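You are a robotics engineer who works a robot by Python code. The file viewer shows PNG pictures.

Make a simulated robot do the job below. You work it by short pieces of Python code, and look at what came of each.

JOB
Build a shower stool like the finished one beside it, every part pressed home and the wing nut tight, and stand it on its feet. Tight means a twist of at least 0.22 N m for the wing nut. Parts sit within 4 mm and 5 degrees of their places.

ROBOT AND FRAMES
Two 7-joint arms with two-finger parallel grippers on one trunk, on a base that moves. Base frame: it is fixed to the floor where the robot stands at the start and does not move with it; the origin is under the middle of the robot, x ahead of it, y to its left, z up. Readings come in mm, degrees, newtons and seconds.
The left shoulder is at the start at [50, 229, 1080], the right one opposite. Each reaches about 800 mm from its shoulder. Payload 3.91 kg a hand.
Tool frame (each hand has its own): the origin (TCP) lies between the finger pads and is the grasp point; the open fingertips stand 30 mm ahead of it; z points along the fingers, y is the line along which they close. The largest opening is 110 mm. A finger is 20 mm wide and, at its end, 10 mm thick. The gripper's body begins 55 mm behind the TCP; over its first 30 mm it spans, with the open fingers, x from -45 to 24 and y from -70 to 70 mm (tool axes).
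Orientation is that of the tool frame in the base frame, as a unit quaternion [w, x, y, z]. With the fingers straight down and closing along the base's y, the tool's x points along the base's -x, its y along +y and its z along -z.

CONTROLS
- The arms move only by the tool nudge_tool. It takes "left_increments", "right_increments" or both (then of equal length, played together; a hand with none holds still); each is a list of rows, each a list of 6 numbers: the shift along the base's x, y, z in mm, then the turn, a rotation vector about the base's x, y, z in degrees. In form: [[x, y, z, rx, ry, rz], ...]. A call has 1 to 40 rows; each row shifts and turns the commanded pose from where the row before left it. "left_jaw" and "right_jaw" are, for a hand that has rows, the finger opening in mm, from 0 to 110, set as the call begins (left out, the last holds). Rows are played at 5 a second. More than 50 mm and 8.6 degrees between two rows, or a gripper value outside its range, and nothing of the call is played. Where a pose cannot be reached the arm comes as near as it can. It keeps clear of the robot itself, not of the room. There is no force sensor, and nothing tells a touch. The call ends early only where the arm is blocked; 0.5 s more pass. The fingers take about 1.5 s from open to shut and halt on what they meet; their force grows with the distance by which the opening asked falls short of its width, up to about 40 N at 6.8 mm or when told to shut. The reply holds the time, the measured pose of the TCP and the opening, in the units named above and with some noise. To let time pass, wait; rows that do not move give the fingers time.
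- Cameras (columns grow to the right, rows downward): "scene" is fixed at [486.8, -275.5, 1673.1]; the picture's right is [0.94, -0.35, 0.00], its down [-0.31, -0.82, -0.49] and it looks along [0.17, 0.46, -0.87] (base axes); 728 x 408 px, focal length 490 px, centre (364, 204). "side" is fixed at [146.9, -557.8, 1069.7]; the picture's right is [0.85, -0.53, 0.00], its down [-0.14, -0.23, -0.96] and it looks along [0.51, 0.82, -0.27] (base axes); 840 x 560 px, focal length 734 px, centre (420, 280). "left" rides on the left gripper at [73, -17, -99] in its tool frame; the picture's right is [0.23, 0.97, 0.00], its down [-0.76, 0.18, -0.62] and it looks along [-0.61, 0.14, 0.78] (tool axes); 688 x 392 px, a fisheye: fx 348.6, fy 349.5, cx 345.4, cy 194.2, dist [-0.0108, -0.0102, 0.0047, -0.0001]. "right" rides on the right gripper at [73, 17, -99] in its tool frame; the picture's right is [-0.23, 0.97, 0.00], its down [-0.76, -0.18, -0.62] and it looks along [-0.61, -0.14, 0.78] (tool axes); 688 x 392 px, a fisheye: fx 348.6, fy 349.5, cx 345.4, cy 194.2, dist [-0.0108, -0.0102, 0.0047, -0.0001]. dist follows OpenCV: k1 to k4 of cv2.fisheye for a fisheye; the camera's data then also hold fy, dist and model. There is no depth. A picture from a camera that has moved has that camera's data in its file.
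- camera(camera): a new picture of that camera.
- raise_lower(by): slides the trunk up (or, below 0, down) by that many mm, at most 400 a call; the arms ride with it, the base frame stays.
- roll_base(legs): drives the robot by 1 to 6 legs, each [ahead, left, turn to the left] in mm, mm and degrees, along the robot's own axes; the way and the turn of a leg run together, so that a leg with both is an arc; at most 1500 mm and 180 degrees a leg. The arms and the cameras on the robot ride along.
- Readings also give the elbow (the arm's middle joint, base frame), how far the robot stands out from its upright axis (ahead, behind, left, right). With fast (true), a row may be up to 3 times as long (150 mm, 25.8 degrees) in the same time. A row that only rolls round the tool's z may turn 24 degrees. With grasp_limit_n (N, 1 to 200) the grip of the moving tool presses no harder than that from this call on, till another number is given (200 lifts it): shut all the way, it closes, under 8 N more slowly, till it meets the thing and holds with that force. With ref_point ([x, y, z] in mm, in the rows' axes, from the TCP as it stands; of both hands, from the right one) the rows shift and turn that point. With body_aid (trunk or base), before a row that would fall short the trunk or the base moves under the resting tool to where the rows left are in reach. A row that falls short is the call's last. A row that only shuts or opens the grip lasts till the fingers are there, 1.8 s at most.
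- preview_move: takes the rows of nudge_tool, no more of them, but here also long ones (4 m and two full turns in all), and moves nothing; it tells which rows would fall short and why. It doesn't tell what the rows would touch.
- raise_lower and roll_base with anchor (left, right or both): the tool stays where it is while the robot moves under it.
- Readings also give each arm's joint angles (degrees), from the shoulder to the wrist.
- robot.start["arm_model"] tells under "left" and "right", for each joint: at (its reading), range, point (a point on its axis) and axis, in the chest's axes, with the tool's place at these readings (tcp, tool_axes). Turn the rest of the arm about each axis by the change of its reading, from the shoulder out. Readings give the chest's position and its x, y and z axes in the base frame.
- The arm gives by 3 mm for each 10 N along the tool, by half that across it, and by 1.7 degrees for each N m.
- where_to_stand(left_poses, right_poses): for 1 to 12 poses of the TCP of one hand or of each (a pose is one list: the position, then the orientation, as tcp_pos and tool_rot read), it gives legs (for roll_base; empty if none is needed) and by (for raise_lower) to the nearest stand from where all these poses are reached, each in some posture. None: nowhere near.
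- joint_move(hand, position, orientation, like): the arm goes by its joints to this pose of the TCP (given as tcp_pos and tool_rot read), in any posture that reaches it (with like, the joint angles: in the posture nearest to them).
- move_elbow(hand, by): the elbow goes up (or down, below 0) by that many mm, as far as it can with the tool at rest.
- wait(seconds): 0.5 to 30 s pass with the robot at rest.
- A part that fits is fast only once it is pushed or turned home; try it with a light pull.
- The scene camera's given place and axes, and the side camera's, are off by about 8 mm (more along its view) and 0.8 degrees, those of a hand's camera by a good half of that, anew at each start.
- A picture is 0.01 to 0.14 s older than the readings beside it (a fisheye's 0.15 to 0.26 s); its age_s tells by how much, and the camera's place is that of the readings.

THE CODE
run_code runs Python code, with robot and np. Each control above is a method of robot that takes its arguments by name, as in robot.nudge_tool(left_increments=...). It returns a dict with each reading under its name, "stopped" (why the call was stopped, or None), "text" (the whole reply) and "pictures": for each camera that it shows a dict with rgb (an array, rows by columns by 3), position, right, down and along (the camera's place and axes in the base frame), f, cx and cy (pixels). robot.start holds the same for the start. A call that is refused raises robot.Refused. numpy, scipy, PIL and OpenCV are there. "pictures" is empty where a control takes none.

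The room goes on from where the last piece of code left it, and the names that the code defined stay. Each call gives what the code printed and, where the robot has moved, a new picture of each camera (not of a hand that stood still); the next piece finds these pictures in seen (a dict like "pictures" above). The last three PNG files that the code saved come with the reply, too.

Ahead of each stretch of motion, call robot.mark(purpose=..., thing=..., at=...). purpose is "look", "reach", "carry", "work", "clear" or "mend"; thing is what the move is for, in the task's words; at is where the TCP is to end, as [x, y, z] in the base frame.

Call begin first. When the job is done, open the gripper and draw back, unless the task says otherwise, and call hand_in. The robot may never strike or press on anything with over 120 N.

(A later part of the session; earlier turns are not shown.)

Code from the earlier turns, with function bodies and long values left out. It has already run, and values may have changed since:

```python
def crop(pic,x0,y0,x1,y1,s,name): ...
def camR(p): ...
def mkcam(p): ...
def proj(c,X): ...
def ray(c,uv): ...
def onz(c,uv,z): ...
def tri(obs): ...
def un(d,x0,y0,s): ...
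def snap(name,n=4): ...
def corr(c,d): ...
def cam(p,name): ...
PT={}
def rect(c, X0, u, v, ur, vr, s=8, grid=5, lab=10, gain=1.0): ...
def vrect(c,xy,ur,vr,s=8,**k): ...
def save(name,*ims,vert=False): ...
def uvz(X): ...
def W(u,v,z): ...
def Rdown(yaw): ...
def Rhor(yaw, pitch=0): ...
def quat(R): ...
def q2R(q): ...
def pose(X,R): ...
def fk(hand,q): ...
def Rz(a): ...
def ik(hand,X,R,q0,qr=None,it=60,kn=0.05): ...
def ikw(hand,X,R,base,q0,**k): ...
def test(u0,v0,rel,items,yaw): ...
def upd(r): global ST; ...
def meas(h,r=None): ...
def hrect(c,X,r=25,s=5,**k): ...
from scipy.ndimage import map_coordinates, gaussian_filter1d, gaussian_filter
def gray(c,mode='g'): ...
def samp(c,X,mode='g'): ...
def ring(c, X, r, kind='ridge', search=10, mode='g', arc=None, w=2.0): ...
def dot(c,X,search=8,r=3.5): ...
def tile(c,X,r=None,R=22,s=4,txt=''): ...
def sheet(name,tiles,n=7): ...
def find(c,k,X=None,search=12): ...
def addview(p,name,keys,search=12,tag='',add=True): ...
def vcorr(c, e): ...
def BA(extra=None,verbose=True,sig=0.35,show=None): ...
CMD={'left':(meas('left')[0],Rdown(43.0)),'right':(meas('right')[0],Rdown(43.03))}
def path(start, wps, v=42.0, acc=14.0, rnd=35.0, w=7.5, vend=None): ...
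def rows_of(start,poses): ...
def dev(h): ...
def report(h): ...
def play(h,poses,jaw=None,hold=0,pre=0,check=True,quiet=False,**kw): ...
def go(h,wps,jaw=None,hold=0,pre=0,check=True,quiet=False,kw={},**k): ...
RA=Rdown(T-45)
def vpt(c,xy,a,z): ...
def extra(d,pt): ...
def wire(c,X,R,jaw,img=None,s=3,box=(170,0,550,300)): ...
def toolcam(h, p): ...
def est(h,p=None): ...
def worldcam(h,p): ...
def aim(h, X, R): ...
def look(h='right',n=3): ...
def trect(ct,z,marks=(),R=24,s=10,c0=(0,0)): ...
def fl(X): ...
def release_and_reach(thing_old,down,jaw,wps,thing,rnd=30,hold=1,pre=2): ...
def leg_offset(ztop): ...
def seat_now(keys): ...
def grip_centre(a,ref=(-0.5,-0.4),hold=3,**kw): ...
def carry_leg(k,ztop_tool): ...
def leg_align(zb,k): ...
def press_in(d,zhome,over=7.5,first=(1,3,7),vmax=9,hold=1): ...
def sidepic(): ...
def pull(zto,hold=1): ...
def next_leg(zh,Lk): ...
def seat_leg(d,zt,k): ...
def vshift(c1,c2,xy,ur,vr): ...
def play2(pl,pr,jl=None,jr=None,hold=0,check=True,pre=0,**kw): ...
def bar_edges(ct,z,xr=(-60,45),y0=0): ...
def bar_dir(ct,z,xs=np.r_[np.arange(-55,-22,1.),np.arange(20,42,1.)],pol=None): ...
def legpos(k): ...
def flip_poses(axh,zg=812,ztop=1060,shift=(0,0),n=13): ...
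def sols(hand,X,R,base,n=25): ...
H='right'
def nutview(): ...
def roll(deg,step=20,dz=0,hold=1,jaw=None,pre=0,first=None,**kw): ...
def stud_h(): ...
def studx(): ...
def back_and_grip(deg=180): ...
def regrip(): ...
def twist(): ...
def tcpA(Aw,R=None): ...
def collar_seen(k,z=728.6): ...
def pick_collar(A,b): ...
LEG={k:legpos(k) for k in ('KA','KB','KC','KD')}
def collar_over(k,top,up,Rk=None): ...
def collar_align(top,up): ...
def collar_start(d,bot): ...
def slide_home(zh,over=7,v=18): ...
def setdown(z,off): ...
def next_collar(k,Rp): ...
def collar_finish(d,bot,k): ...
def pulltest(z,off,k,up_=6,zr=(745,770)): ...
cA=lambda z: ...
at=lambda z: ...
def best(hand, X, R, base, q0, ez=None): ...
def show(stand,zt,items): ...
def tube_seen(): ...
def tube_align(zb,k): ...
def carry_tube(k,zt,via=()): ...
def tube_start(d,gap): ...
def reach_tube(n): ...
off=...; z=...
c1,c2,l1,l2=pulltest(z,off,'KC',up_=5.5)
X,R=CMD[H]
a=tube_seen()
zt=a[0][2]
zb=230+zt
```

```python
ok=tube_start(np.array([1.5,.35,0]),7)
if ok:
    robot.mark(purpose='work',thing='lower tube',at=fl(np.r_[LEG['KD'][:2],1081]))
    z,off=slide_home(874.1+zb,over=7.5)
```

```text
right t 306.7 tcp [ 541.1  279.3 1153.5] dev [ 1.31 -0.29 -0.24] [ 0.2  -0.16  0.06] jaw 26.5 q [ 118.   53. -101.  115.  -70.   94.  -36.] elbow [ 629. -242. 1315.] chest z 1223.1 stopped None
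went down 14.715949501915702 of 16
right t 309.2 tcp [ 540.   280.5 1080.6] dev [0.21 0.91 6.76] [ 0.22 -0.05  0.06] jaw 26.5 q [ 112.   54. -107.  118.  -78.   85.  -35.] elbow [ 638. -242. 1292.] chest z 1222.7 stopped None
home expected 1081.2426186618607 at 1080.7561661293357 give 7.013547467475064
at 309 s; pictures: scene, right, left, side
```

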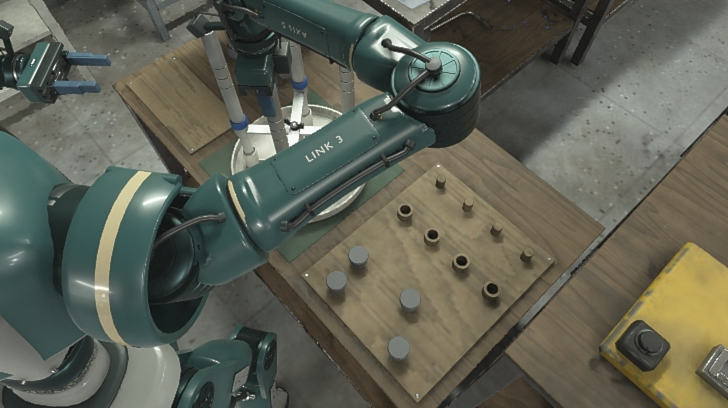

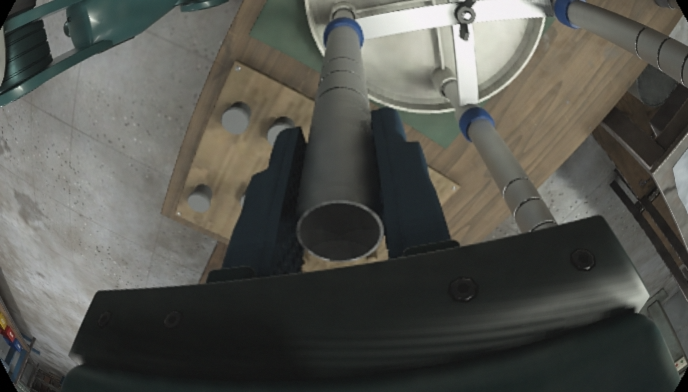

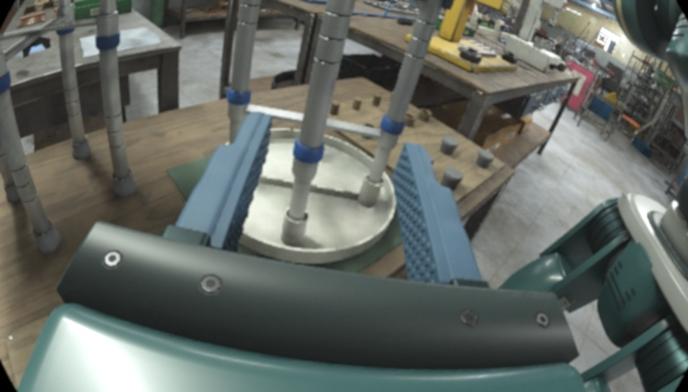

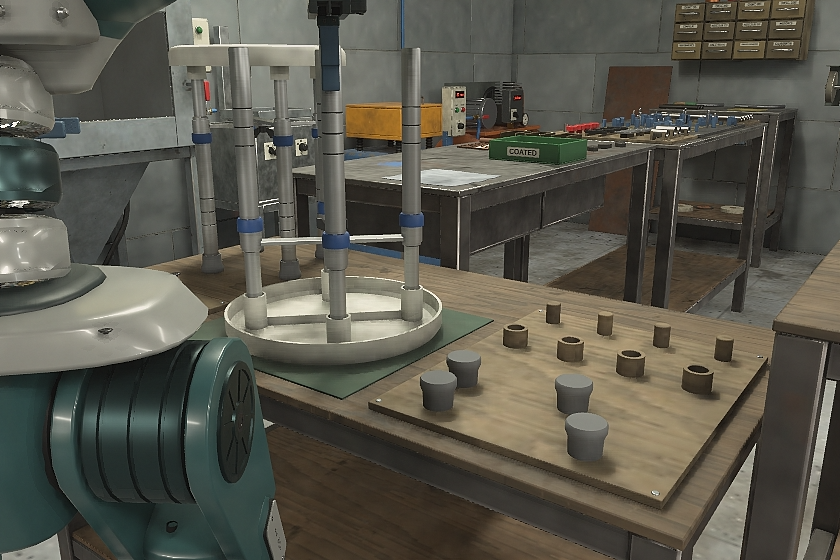

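```python
c1,c2,l1,l2=pulltest(z,off,'KD',up_=5.5)
save('a.png',vrect(c1,LEG['KD'],(-30,30),(815,900),6),vrect(c2,LEG['KD'],(-30,30),(815,900),6))
save('b.png',*[vrect(c2,PT[k],(-30,30),(700,760),6) for k in ('F1','F2','F3','F4')])
```

```text
right t 310.3 tcp [ 541.3  279.7 1082.7] dev [ 1.51  0.11 -3.65] [-0.22  0.05  0.4 ] jaw 26.5 q [ 112.   54. -107.  119.  -78.   86.  -35.] elbow [ 638. -242. 1292.] chest z 1222.5 stopped None
hand rose 2.1 sockets {'KA': array([0.95, 0.3 ], dtype=float32), 'KC': array([0.65, 0.22], dtype=float32), 'KD': array([1.72, 0.85], dtype=float32)}
at 310 s; pictures: scene, left, side, a.png, b.png
```

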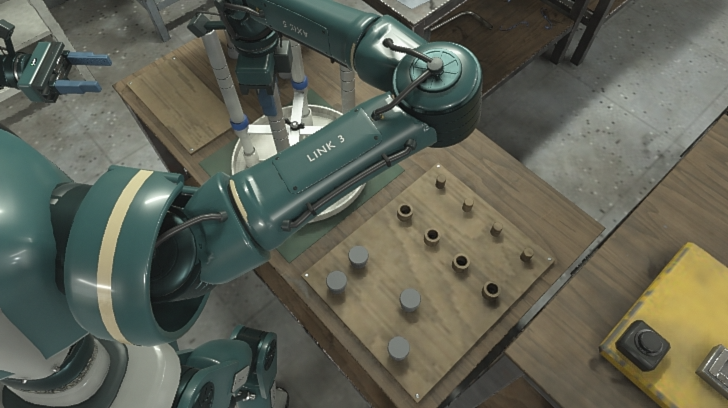

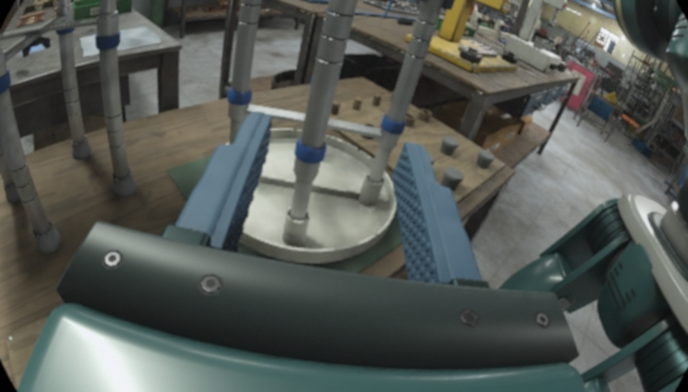

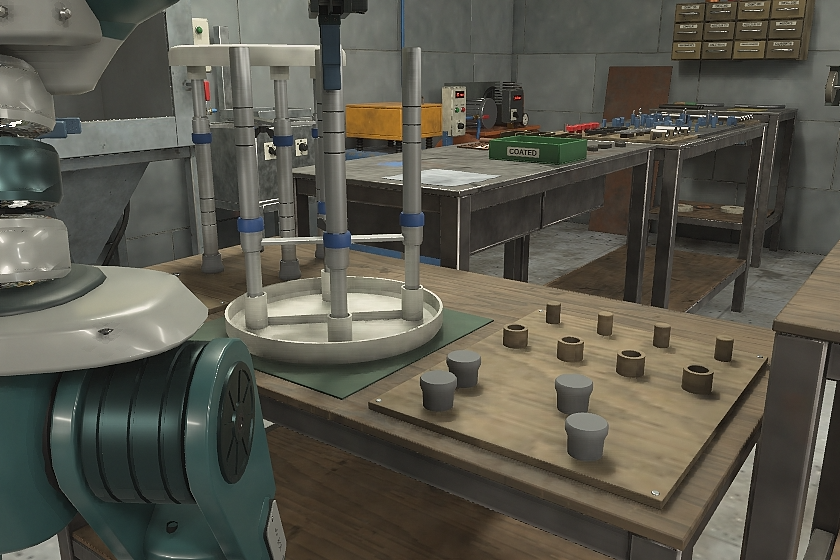

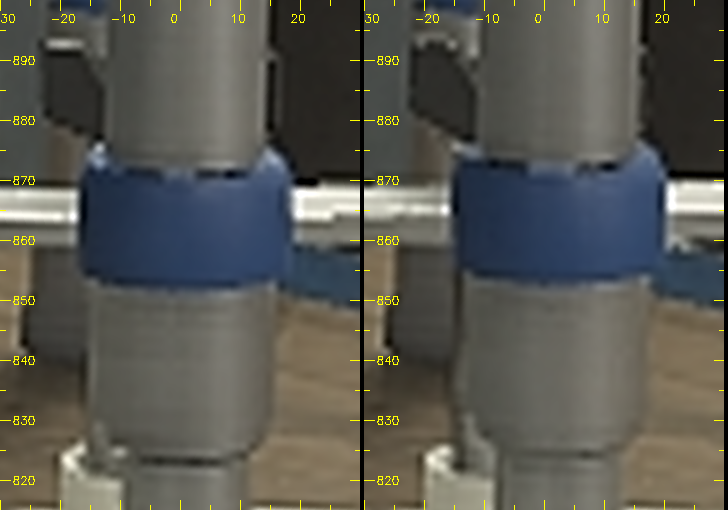

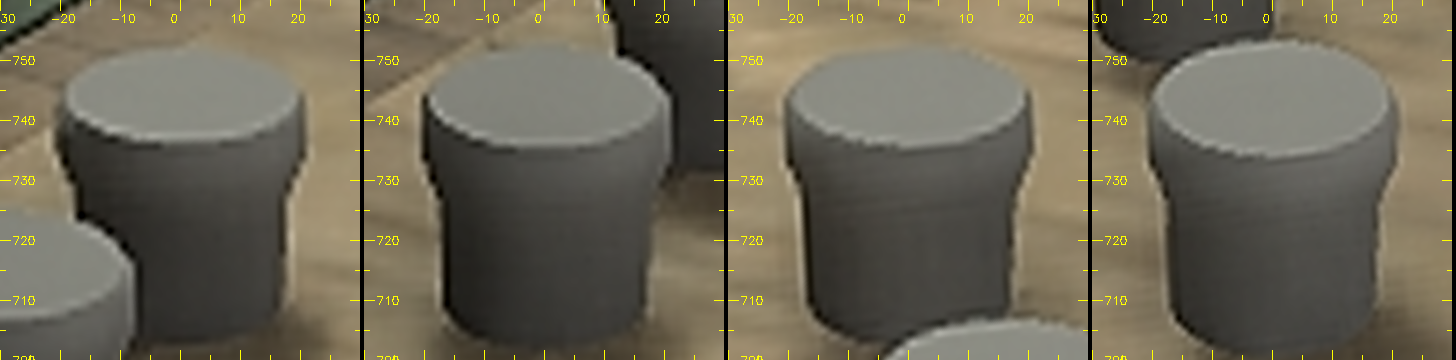

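```python
X,R=CMD[H]
am=robot.start['arm_model']['right']; print([j['range'] for j in am['joints']] if 'joints' in am else am.keys())
for k in ('F1','F2','F3','F4'):
    P=PT[k]
    ps=path(CMD[H],[(np.r_[X[:2],1165],RA),(np.r_[P[:2],1060],RA),(np.r_[P[:2],749],RA)],rnd=[22,90])
    pv=robot.preview_move(right_increments=rows_of(CMD[H],ps)); print(k,len(ps),pv['text'][:400])
```

```text
dict_keys(['at', 'range', 'point', 'axis', 'slides', 'tcp', 'tool_axes'])
F1 17 every row is in reach
F2 17 right hand would fall short: row 8, 9, 10 (row 8: joint 4 at its end (1 is at the shoulder); short by 13.0 mm and 0.0 degrees; another posture of the arm reaches the last pose; with body_aid the robot looks for a place from which the rows are in reach)
F3 20 every row is in reach
F4 21 every row is in reach
at 310 s; pictures: scene, side
```

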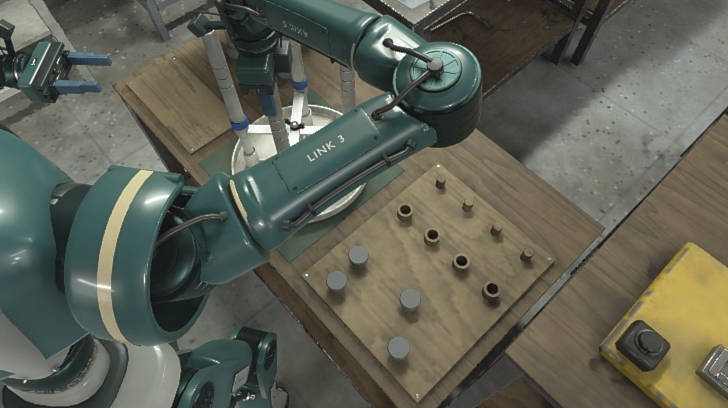

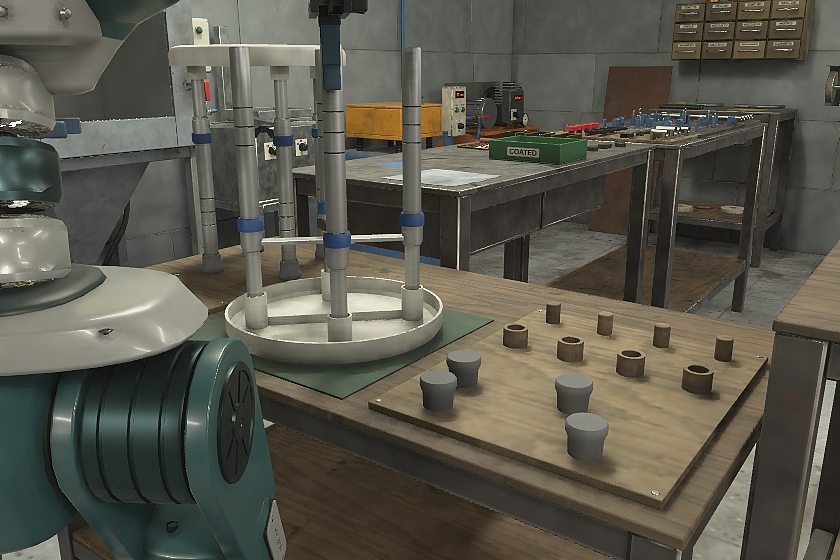

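```python
VIA=np.array([672,140,1172.])
def foot_path(n,X):
    P=PT[n]
    return [(np.r_[X[:2],1180],RA),(VIA,RA),(np.r_[P[:2],850],RA),(np.r_[P[:2],749],RA)],[25,125,50]
def foot_seen():
    p,c,Xe,Re=look(H); ct=toolcam(H,p); zf=Xe[2]-743.8
    a=ring(ct,[0,0,zf],19.6,'down',5,w=1.); print('foot top in tool',a)
    save('c.png',trect(ct,zf,[(a[0],a[1],(255,0,0))],R=34,s=6)); return a
def reach_foot(n):
    X,R=CMD[H]; wp,rn=foot_path(n,X)
    robot.mark(purpose='reach',thing='foot',at=fl(wp[-1][0]))
    go(H,wp,jaw=62,pre=2,hold=1,rnd=rn); return foot_seen()
X,R=CMD[H]
for k in ('F1','F2','F3','F4'):
    wp,rn=foot_path(k,X); ps=path(CMD[H],wp,rnd=rn)
    pv=robot.preview_move(right_increments=rows_of(CMD[H],ps)); print(k,len(ps),pv['text'][:300])
setdown(z,off)
a=reach_foot('F1')
```

```text
F1 20 every row is in reach
F2 20 every row is in reach
F3 20 every row is in reach
F4 21 every row is in reach
right t 316.1 tcp [620.2 105.5 750. ] dev [-1.39 -0.92  1.  ] [0.   0.   0.28] jaw 62.5 q [  65.   71. -121.  107. -122.   43.  -45.] elbow [ 600. -329. 1166.] chest z 1225.6 stopped None
est [621.03 105.51 749.97] tilt [-0.14 -0.03  0.31]
foot top in tool (array([2.07, 3.81, 6.17]), np.float64(20.217925408616907), np.float64(0.3430075116797813), np.float64(0.7083333333333334))
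at 316 s; pictures: scene, right, left, side, c.png
```

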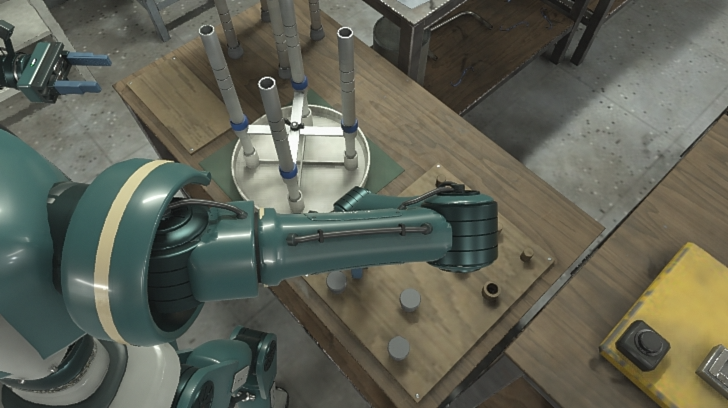

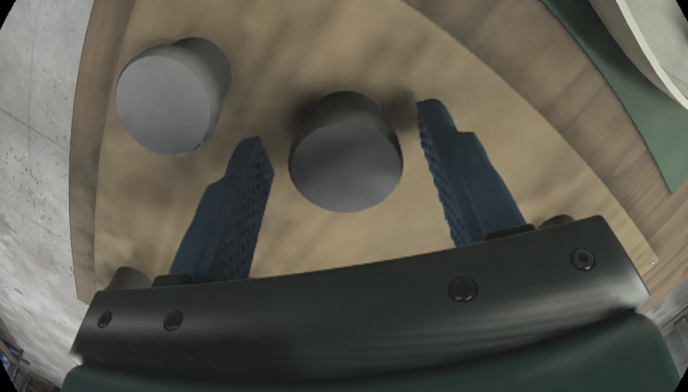

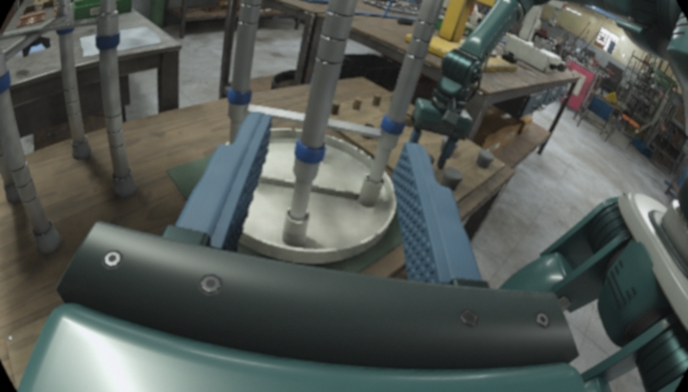

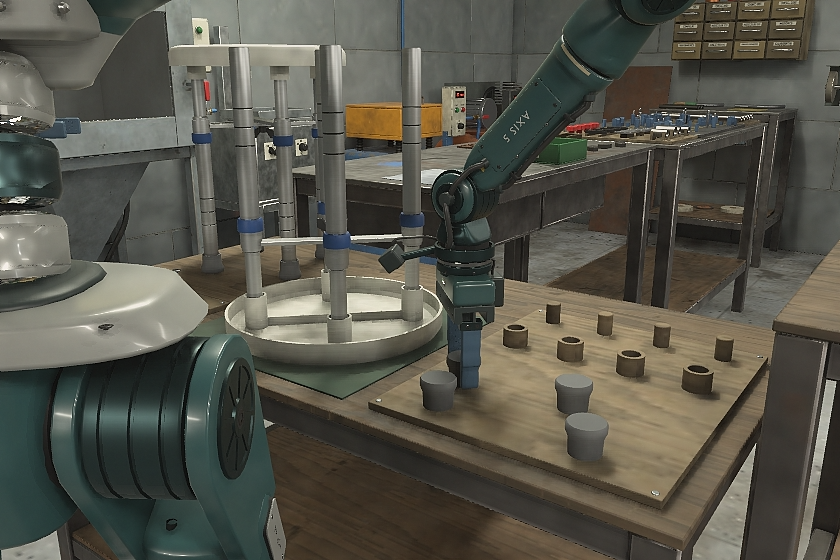

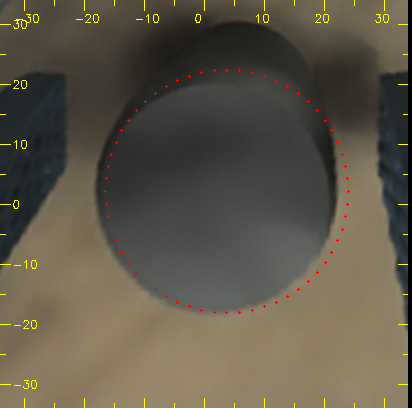

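```python
def foot_fit(ct,zf,c0=(0,0),search=5):
    a=ring(ct,[c0[0],c0[1],zf],19.5,'up',search,mode='y' if 0 else 'g',arc=(105,275),w=1.); return a
p=snap(H,4); ct=toolcam(H,p); Xe,Re=est(H); zf=Xe[2]-743.8
a=foot_fit(ct,zf); print(a)
save('c.png',trect(ct,zf,[(a[0],a[1],(255,0,0))],R=34,s=8))
```

```text
(array([1.72, 1.98, 6.17]), np.float64(19.89561354597013), np.float64(0.09386566723387446), np.float64(1.0))
at 316 s; pictures: c.png
```

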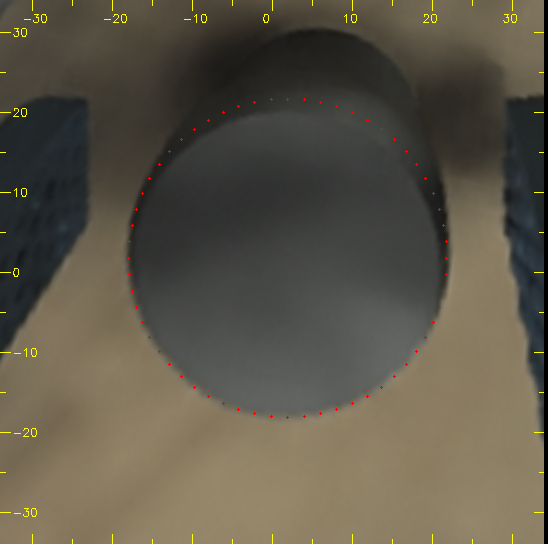

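```python
def foot_seen():
    p,c,Xe,Re=look(H); ct=toolcam(H,p); zf=Xe[2]-743.8
    a=foot_fit(ct,zf); print('foot top in tool',a)
    save('c.png',trect(ct,zf,[(a[0],a[1],(255,0,0))],R=34,s=6)); return a
grip_centre(a,ref=(.5,0))
a=foot_seen(); zf=a[0][2]
csn=cam(snap('scene',4),'scene'); cs=sidepic()
TOP={}
for k in ('KA','KC','KD'):
    r_=ring(csn,np.r_[LEG[k][:2],1104],11.8,'ridge',6,w=1.5); print(k,r_,r_[0][:2]-LEG[k][:2]); TOP[k]=r_[0]
save('a.png',*[vrect(cs,LEG[k],(-24,24),(1070,1125),6) for k in ('KA','KB','KC','KD')])
```

```text
right t 317.2 tcp [619.4 109.5 750.4] dev [-1.84  0.79  1.4 ] [-0.11  0.02  0.28] jaw 40.3 q [  65.   71. -121.  107. -122.   43.  -44.] elbow [ 601. -327. 1168.] chest z 1225.6 stopped None
est [620.27 109.41 750.21] tilt [-0.15 -0.01  0.32]
foot top in tool (array([-1.35, -0.2 ,  6.41]), np.float64(20.239420331092), np.float64(0.0983832999664358), np.float64(0.9411764705882353))
KA (array([ 477.7 ,  431.23, 1104.  ]), np.float64(11.969277201359692), np.float64(0.29244547912630914), np.float64(1.0)) [-0.76 -1.39]
KC (array([ 692.16,  341.5 , 1104.  ]), np.float64(12.03582829558609), np.float64(0.309049477906175), np.float64(1.0)) [1.01 1.41]
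KD (array([ 539.98,  279.39, 1104.  ]), np.float64(12.008623297127494), np.float64(0.2046486386100046), np.float64(1.0)) [1.69 0.15]
at 317 s; pictures: scene, right, side, c.png, a.png
```

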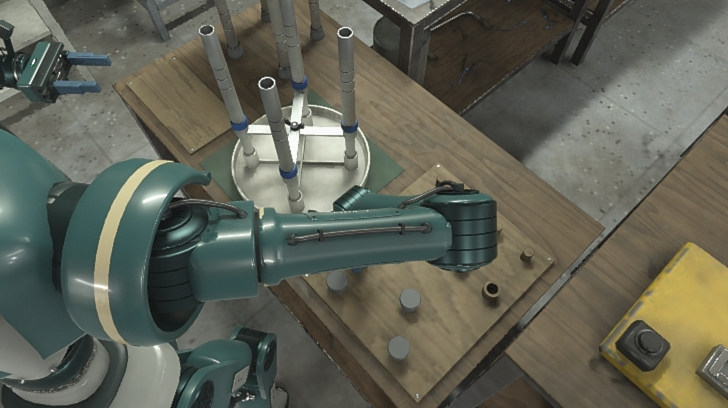

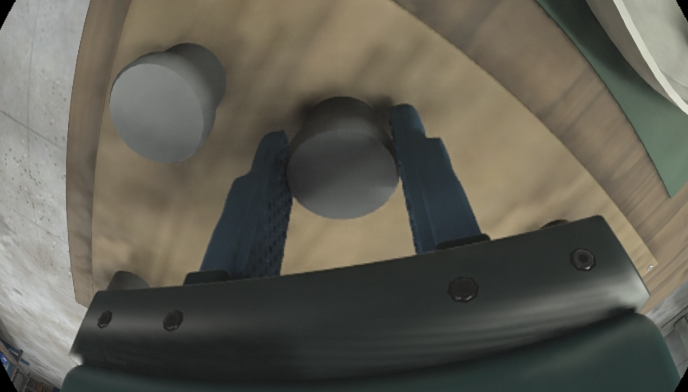

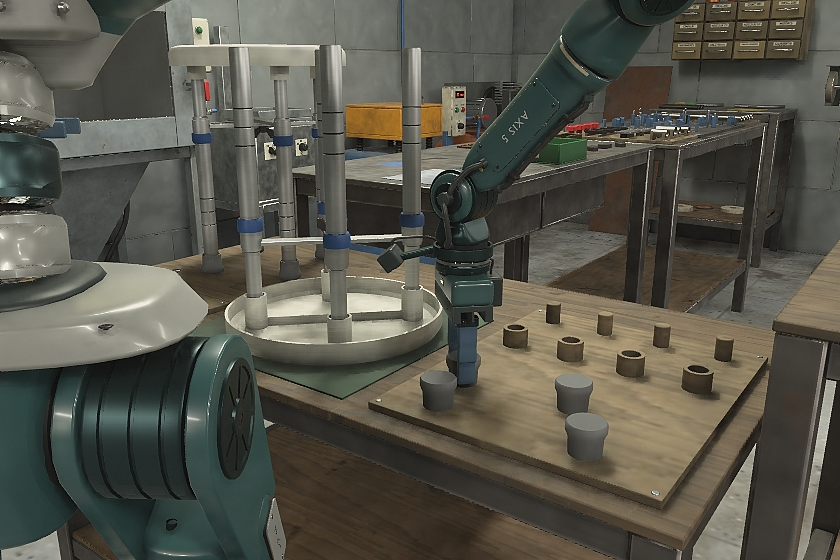

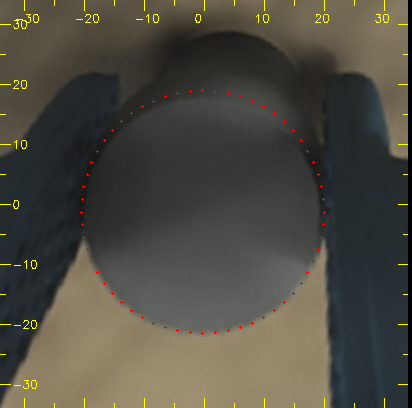

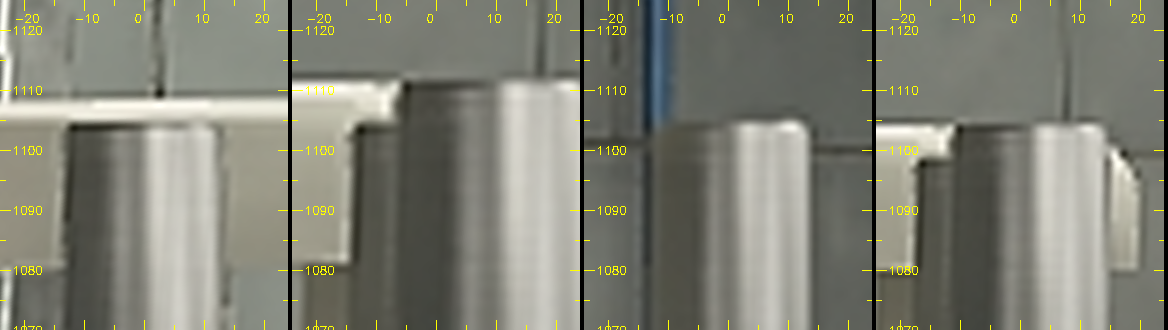

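```python
TOP={'KA':np.array([477.9,431.6,1104.]),'KB':np.array([630.3,494.2,1104.]),'KC':np.array([691.7,341.7,1104.]),'KD':np.array([540.,279.6,1104.])}
def foot_align(k,zf):
    p,c,Xe,Re=look(H,4); ct=toolcam(H,p); g=Re.T@(TOP[k]-Xe); print('tube expected in tool',g)
    f=foot_fit(ct,zf,search=0,c0=fo[:2]); b=ring(ct,[f[0][0]-.7,f[0][1]-.3,zf+33.5],17.2,'up',0,arc=(-60,85),w=1.2);b2=ring(ct,[f[0][0]-.7,f[0][1]-.3,zf+33.5],17.2,'down',0,arc=(-60,85),w=1.2)
    t=ring(ct,g,12.2,'ridge',3,arc=(-35,60),w=.8); print('foot top',f,'\nfoot mouth',b,b2,'\ntube',t)
    cs=sidepic()
    save('a.png',trect(ct,zf+33.5,[],s=9,R=28),trect(ct,g[2],[(t[0],t[1],(255,0,0))],s=9,R=28),vrect(cs,TOP[k],(-30,30),(1080,1150),7))
    return ct,cs,Xe,Re,f,t
def carry_foot(k,fo,gap=17):
    X,R=CMD[H]; K=TOP[k]-RA@np.r_[fo[:2],0]; zb=fo[2]+33.5
    robot.mark(purpose='carry',thing='foot',at=fl(np.r_[K[:2],1114+fo[2]]))
    go(H,[(np.r_[X[:2],850],RA),(VIA+[0,0,6],RA),(np.r_[K[:2],1182],RA),(np.r_[K[:2],1104+zb+gap],RA)],rnd=[50,125,16],hold=2)
    return foot_align(k,fo[2])
fo=a[0]-[.8,.3,0]
ct,cs,Xe,Re,f,t=carry_foot('KB',fo)
```

```text
right t 322.1 tcp [ 627.8  495.8 1162.8] dev [-0.72  0.29  1.89] [-0.11  0.02  0.28] jaw 40.3 q [102.  14. -90.  38. -85. 102. -73.] elbow [ 615.  -24. 1289.] chest z 1223.7 stopped None
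est [ 627.95  495.56 1162.13] tilt [-0.15 -0.04  0.3 ]
tube expected in tool [-2.6  -0.22 58.13]
foot top (array([-4.06, -0.15,  6.41]), np.float64(19.499058494724114), np.float64(0.45194291485952576), np.float64(0.7352941176470589)) 
foot mouth (array([-1.47, -0.5 , 39.91]), np.float64(17.192861101902782), np.float64(0.19509635188556373), np.float64(0.9655172413793104)) (array([-3.65, -1.34, 39.91]), np.float64(17.19527909603187), np.float64(0.2905638472268812), np.float64(0.6206896551724138)) 
tube (array([-4.7 ,  1.83, 58.13]), np.float64(12.199076256906713), np.float64(0.10897554998858183), np.float64(0.631578947368421))
at 322 s; pictures: scene, right, side, a.png
```

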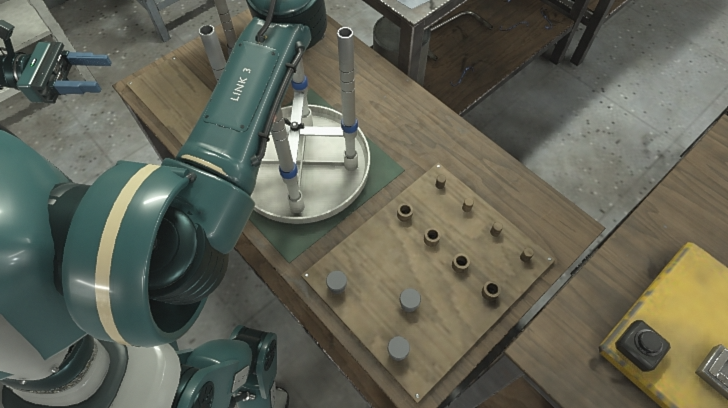

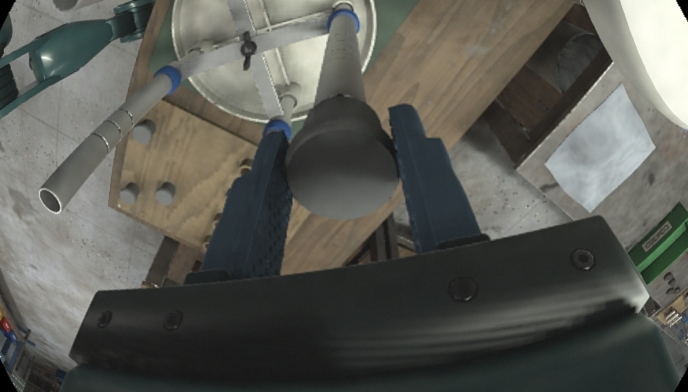

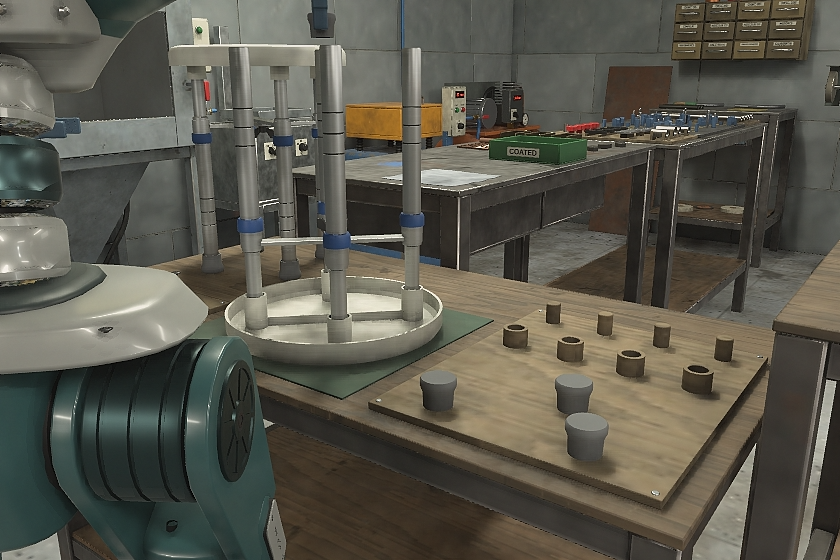

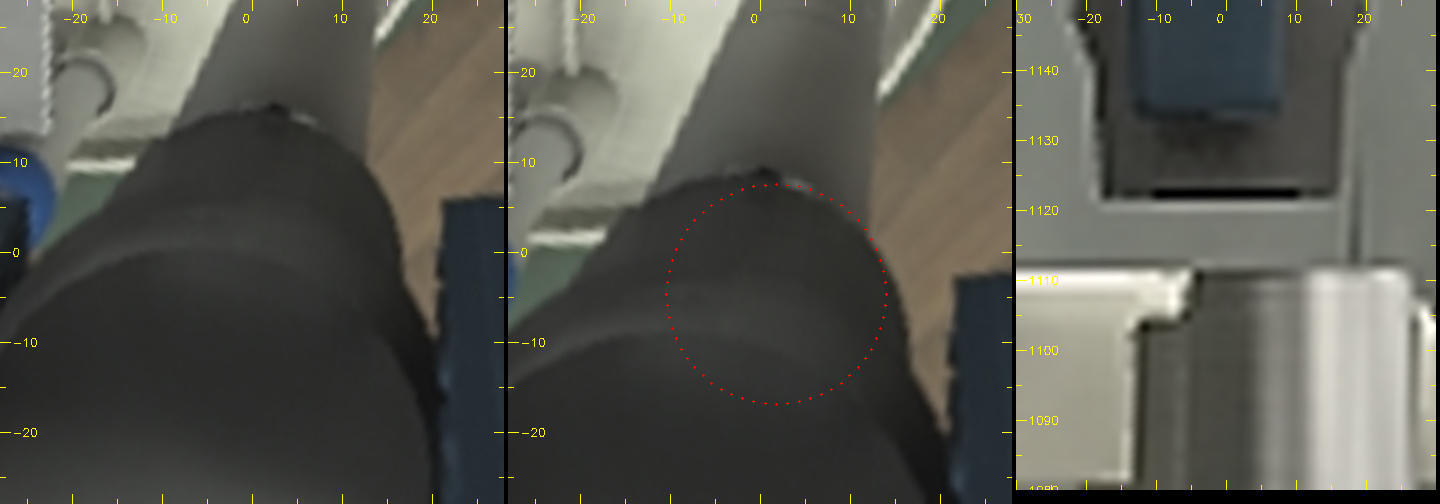

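```python
def foot_start(dt,gap,inn=7):
    X,R=CMD[H]; X1=X+R@np.r_[dt,0]; z0=est(H)[0][2]; tot=gap+inn
    play(H,[(X1-[0,0,q],R) for q in (gap*.3,gap*.7,gap-1,gap+2,gap+4.5,tot)],hold=1)
    dz=z0-est(H)[0][2]; print('went down',dz,'of',tot); return dz>tot-3
def foot_home(zh,over=7.5):
    X,R=CMD[H]; off=X[2]-est(H)[0][2]; zt=zh+off
    zs_=np.linspace(X[2],zt-over,7)[1:]
    play(H,[(np.r_[X[:2],z],R) for z in zs_],hold=1); Xe=est(H)[0]; print('home expected',zh,'at',Xe[2],'give',Xe[2]+off-CMD[H][0][2]); return Xe[2],off
ok=foot_start([-.9,-.7],18.2)
if ok:
    robot.mark(purpose='work',thing='foot',at=fl(np.r_[TOP['KB'][:2],1122]))
    z,off=foot_home(1122)
cs=sidepic(); p=snap(H,4); ct=toolcam(H,p)
save('a.png',trect(ct,fo[2],[(fo+[.8,.3,0],20.2,(255,0,0))],s=7,R=34),vrect(cs,TOP['KB'],(-30,30),(1065,1135),7))
```

```text
right t 323.6 tcp [ 629.4  495.  1136.5] dev [0.33 0.49 0.79] [-0.09  0.14  0.28] jaw 40.3 q [100.  16. -90.  41. -86.  99. -72.] elbow [ 621.  -31. 1278.] chest z 1223.7 stopped None
went down 25.829523076259647 of 25.2
right t 325.1 tcp [ 628.5  494.3 1124.3] dev [-0.57 -0.21 10.39] [0.   0.   0.28] jaw 40.3 q [ 99.  17. -90.  43. -86.  98. -71.] elbow [ 627.  -36. 1273.] chest z 1223.4 stopped None
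home expected 1122 at 1123.827741657382 give 9.327741657381921
at 325 s; pictures: scene, right, left, side, a.png
```

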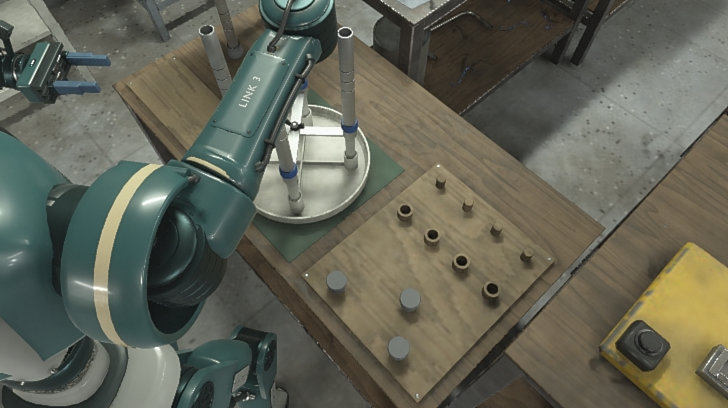

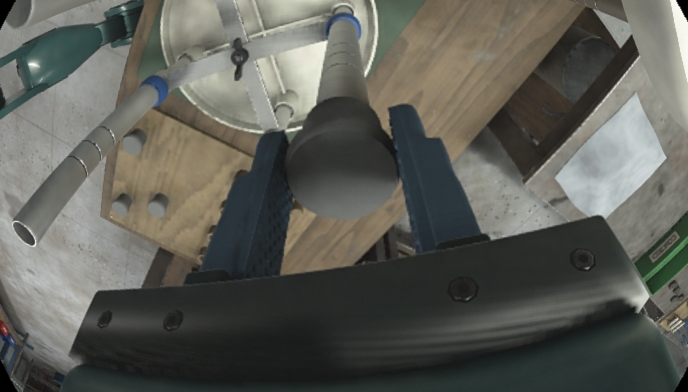

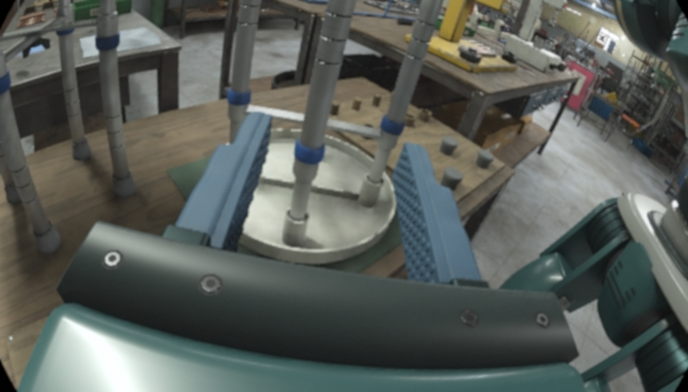

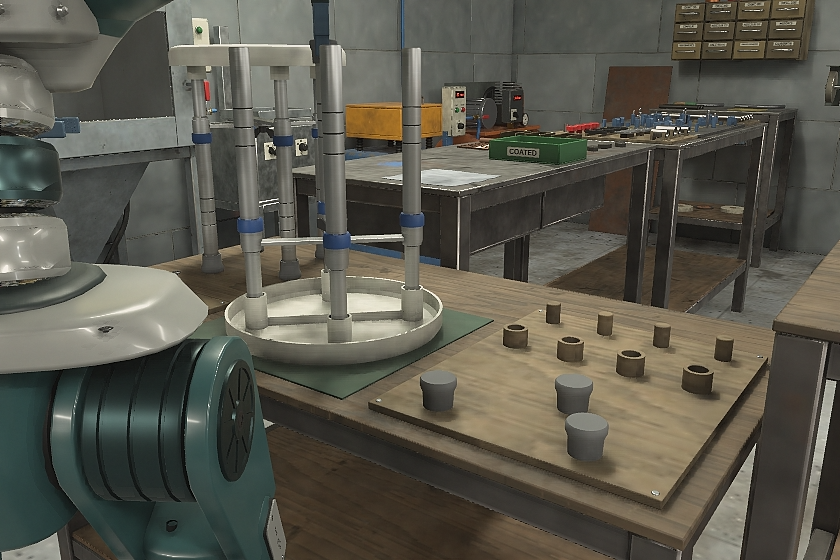

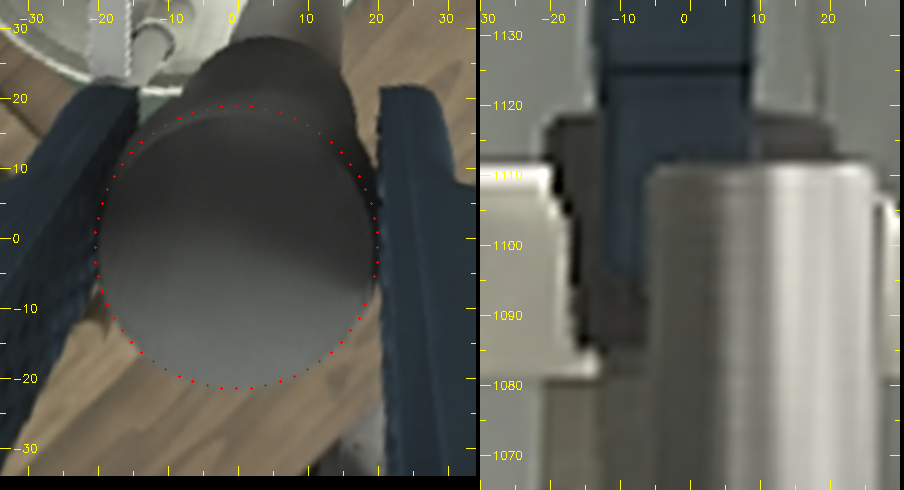

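```python
c1,c2,l1,l2=pulltest(z,off,'KB',up_=5.5)
p=snap(H,4); ct=toolcam(H,p)
save('a.png',trect(ct,fo[2],[(fo+[.8,.3,0],20.2,(255,0,0))],s=7,R=34),vrect(c2,TOP['KB'],(-30,30),(1065,1135),7))
```

```text
right t 326.0 tcp [ 629.   494.7 1124.4] dev [-0.07  0.19 -4.34] [-0.11  0.02  0.4 ] jaw 40.3 q [ 99.  17. -90.  43. -86.  98. -70.] elbow [ 625.  -37. 1272.] chest z 1222.6 stopped None
hand rose 0.1 sockets {'KA': array([-0.02,  0.01], dtype=float32), 'KC': array([ 0.02, -0.02], dtype=float32), 'KD': array([-0.01,  0.04], dtype=float32)}
at 326 s; pictures: scene, left, side, a.png
```

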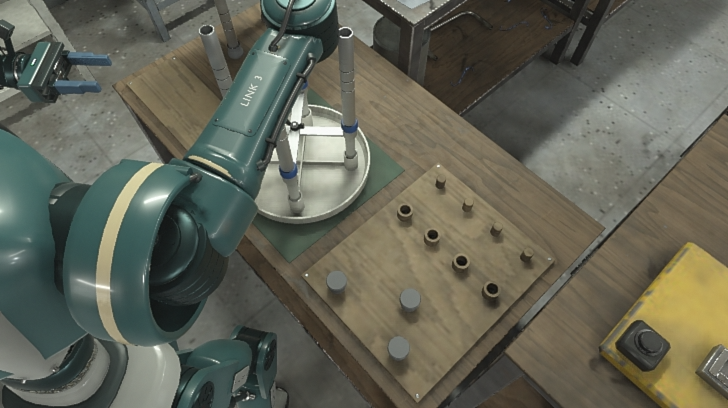

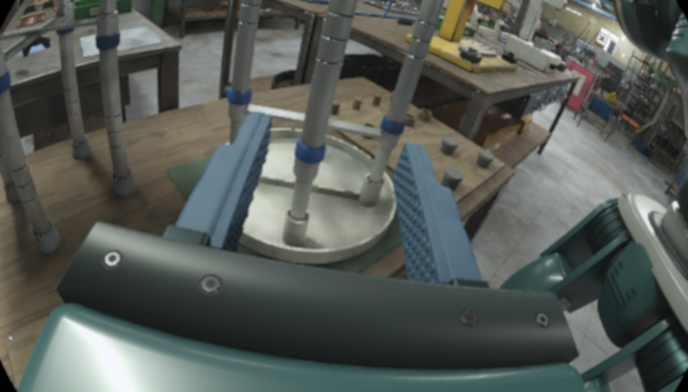

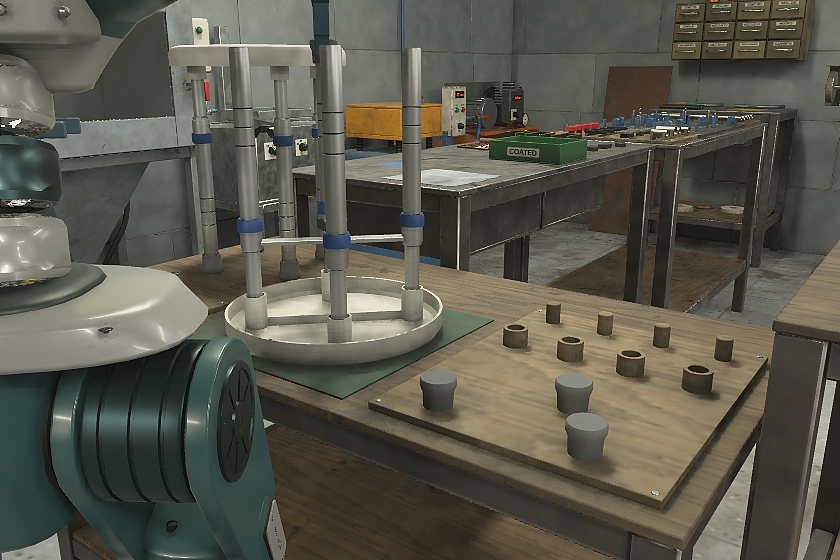

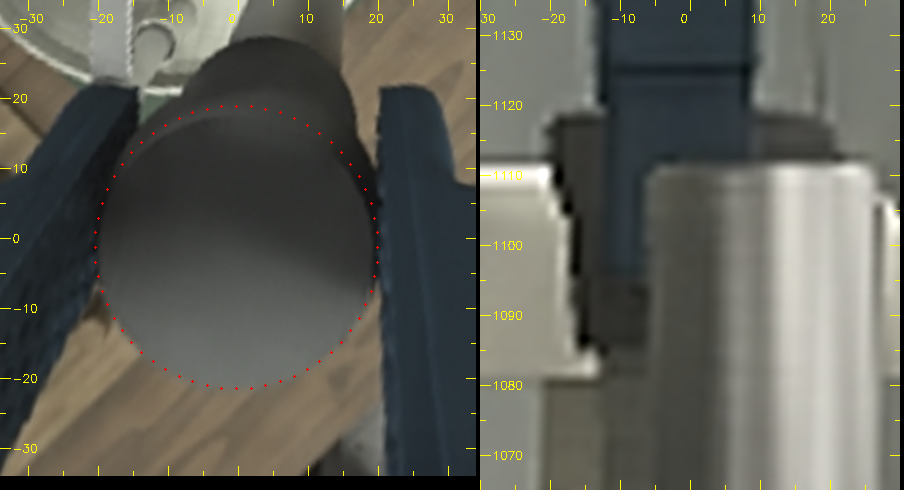

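```python
def relax(z,off):
    X,R=CMD[H]; play(H,[(np.r_[X[:2],z+off+.5],R)],quiet=True)
relax(z,off)
a=reach_foot('F2')
```

```text
right t 332.1 tcp [561.4  70.7 750.5] dev [0.38 0.38 1.5 ] [-0.11  0.02  0.4 ] jaw 62.4 q [  59.   73. -121.  118. -139.   46.  -29.] elbow [ 591. -342. 1164.] chest z 1225.3 stopped None
est [561.32  70.55 750.34] tilt [-0.16 -0.06  0.31]
foot top in tool (array([0.07, 1.04, 6.54]), np.float64(20.19986610790832), np.float64(0.08964326957778823), np.float64(1.0))
at 332 s; pictures: scene, right, left, side, c.png
```

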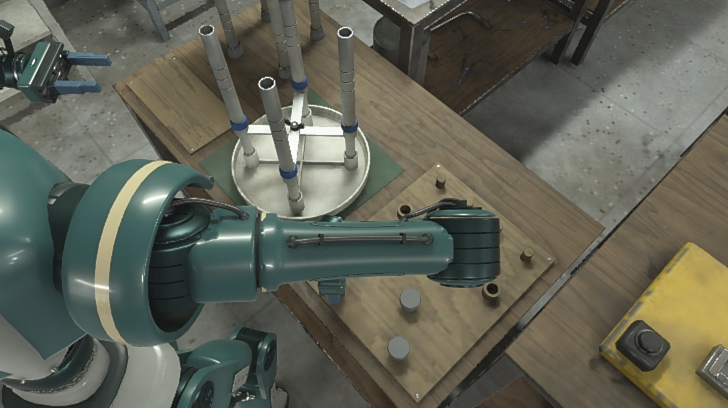

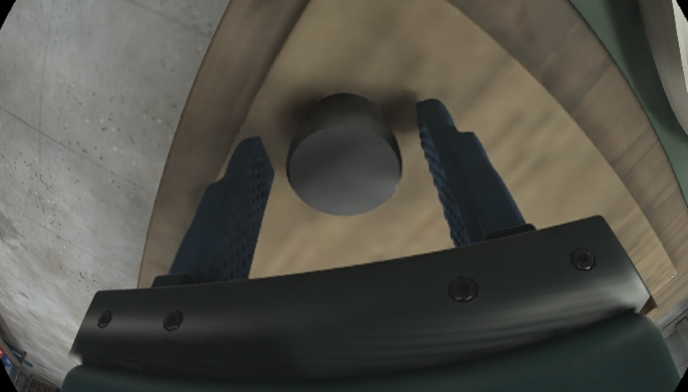

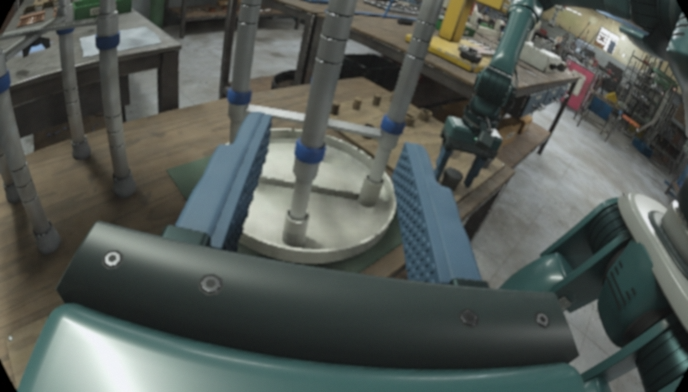

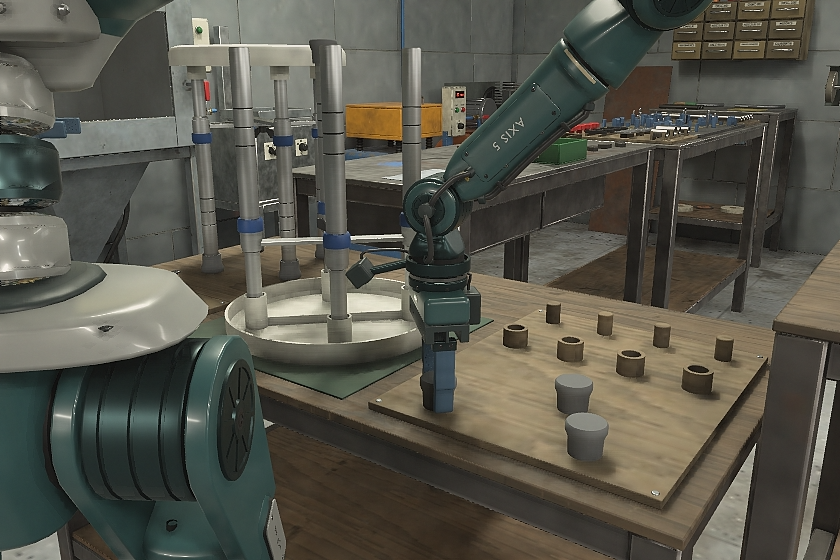

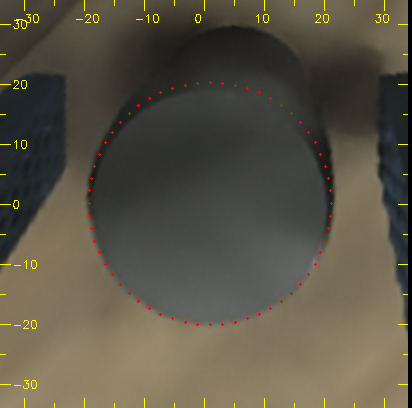

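```python
def tube_sil(ct,g,rr=(30,60),rad=13.3):
    n=ct['t'][:2]; d=g[:2]-n; D=np.linalg.norm(d); b0=np.arctan2(d[1],d[0]); ha=np.arcsin(rad/D)
    r=np.linspace(*rr,40); out=[]
    for s in (-1,1):
        th=b0+s*ha+np.radians(np.arange(-3.5,3.51,.05))
        P=np.stack([n[0]+np.cos(th)[:,None]*r,n[1]+np.sin(th)[:,None]*r,np.full((len(th),len(r)),g[2])],-1)
        uv=proj(ct,P)-.5
        I=np.stack([map_coordinates(ct['rgb'][...,j].astype(float),[uv[...,1],uv[...,0]],order=1) for j in range(3)],-1)
        G=np.sqrt(np.linalg.norm(gaussian_filter1d(I,4,axis=0,order=1,mode='nearest'),axis=-1)).mean(1); out.append(th[G.argmax()])
    b=np.mean(out); h=(out[1]-out[0])/2
    return n+D*np.array([np.cos(b),np.sin(b)]), rad/np.sin(h)-D
def foot_align(k,zf):
    p,c,Xe,Re=look(H,4); ct=toolcam(H,p); g=Re.T@(TOP[k]-Xe); print('tube expected in tool',g)
    b=ring(ct,[fo[0],fo[1],zf+33.5],17.2,'up',0,arc=(-60,85),w=1.2)
    t=tube_sil(ct,g); print('foot',fo,'mouth',b,'\ntube by silhouette',t)
    cs=sidepic()
    save('a.png',trect(ct,zf+33.5,[(b[0],b[1],(0,255,0))],s=9,R=28),trect(ct,g[2],[(np.r_[t[0],g[2]],12.2,(255,0,0))],s=9,R=28),vrect(cs,TOP[k],(-30,30),(1080,1150),7))
    return ct,cs,Xe,Re,b,t
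grip_centre(a,ref=(.3,0))
a=foot_seen(); fo=a[0]-[.8,.3,0]
assert 39<ST['right_gripper_width']<42
ct,cs,Xe,Re,b,t=carry_foot('KA',fo,gap=19)
```

```text
right t 333.2 tcp [560.7  71.8 749.4] dev [-0.94  0.62  0.4 ] [-0.11  0.02  0.4 ] jaw 40.2 q [  59.   73. -121.  118. -138.   46.  -29.] elbow [ 591. -342. 1164.] chest z 1225.3 stopped None
est [560.54  71.84 749.28] tilt [-0.14  0.05  0.36]
foot top in tool (array([0.82, 0.04, 5.48]), np.float64(19.960038745639338), np.float64(0.09390159723099956), np.float64(0.9117647058823529))
right t 338.2 tcp [ 479.7  432.3 1162.2] dev [1.68 0.46 0.22] [-0.11  0.02  0.4 ] jaw 40.2 q [104.  23. -86.  82. -78. 101. -36.] elbow [ 633.  -73. 1295.] chest z 1222.1 stopped None
est [ 479.59  432.24 1162.24] tilt [-0.09 -0.01  0.36]
tube expected in tool [ 1.36 -1.16 58.24]
foot [ 0.02 -0.26  5.48] mouth (array([ 0.02, -0.17, 38.98]), np.float64(17.16263813177906), np.float64(0.10317927742102562), np.float64(0.7241379310344828)) 
tube by silhouette (array([ 1.49, -1.6 ]), np.float64(0.47478286367598344))
at 338 s; pictures: scene, right, side, c.png, a.png
```

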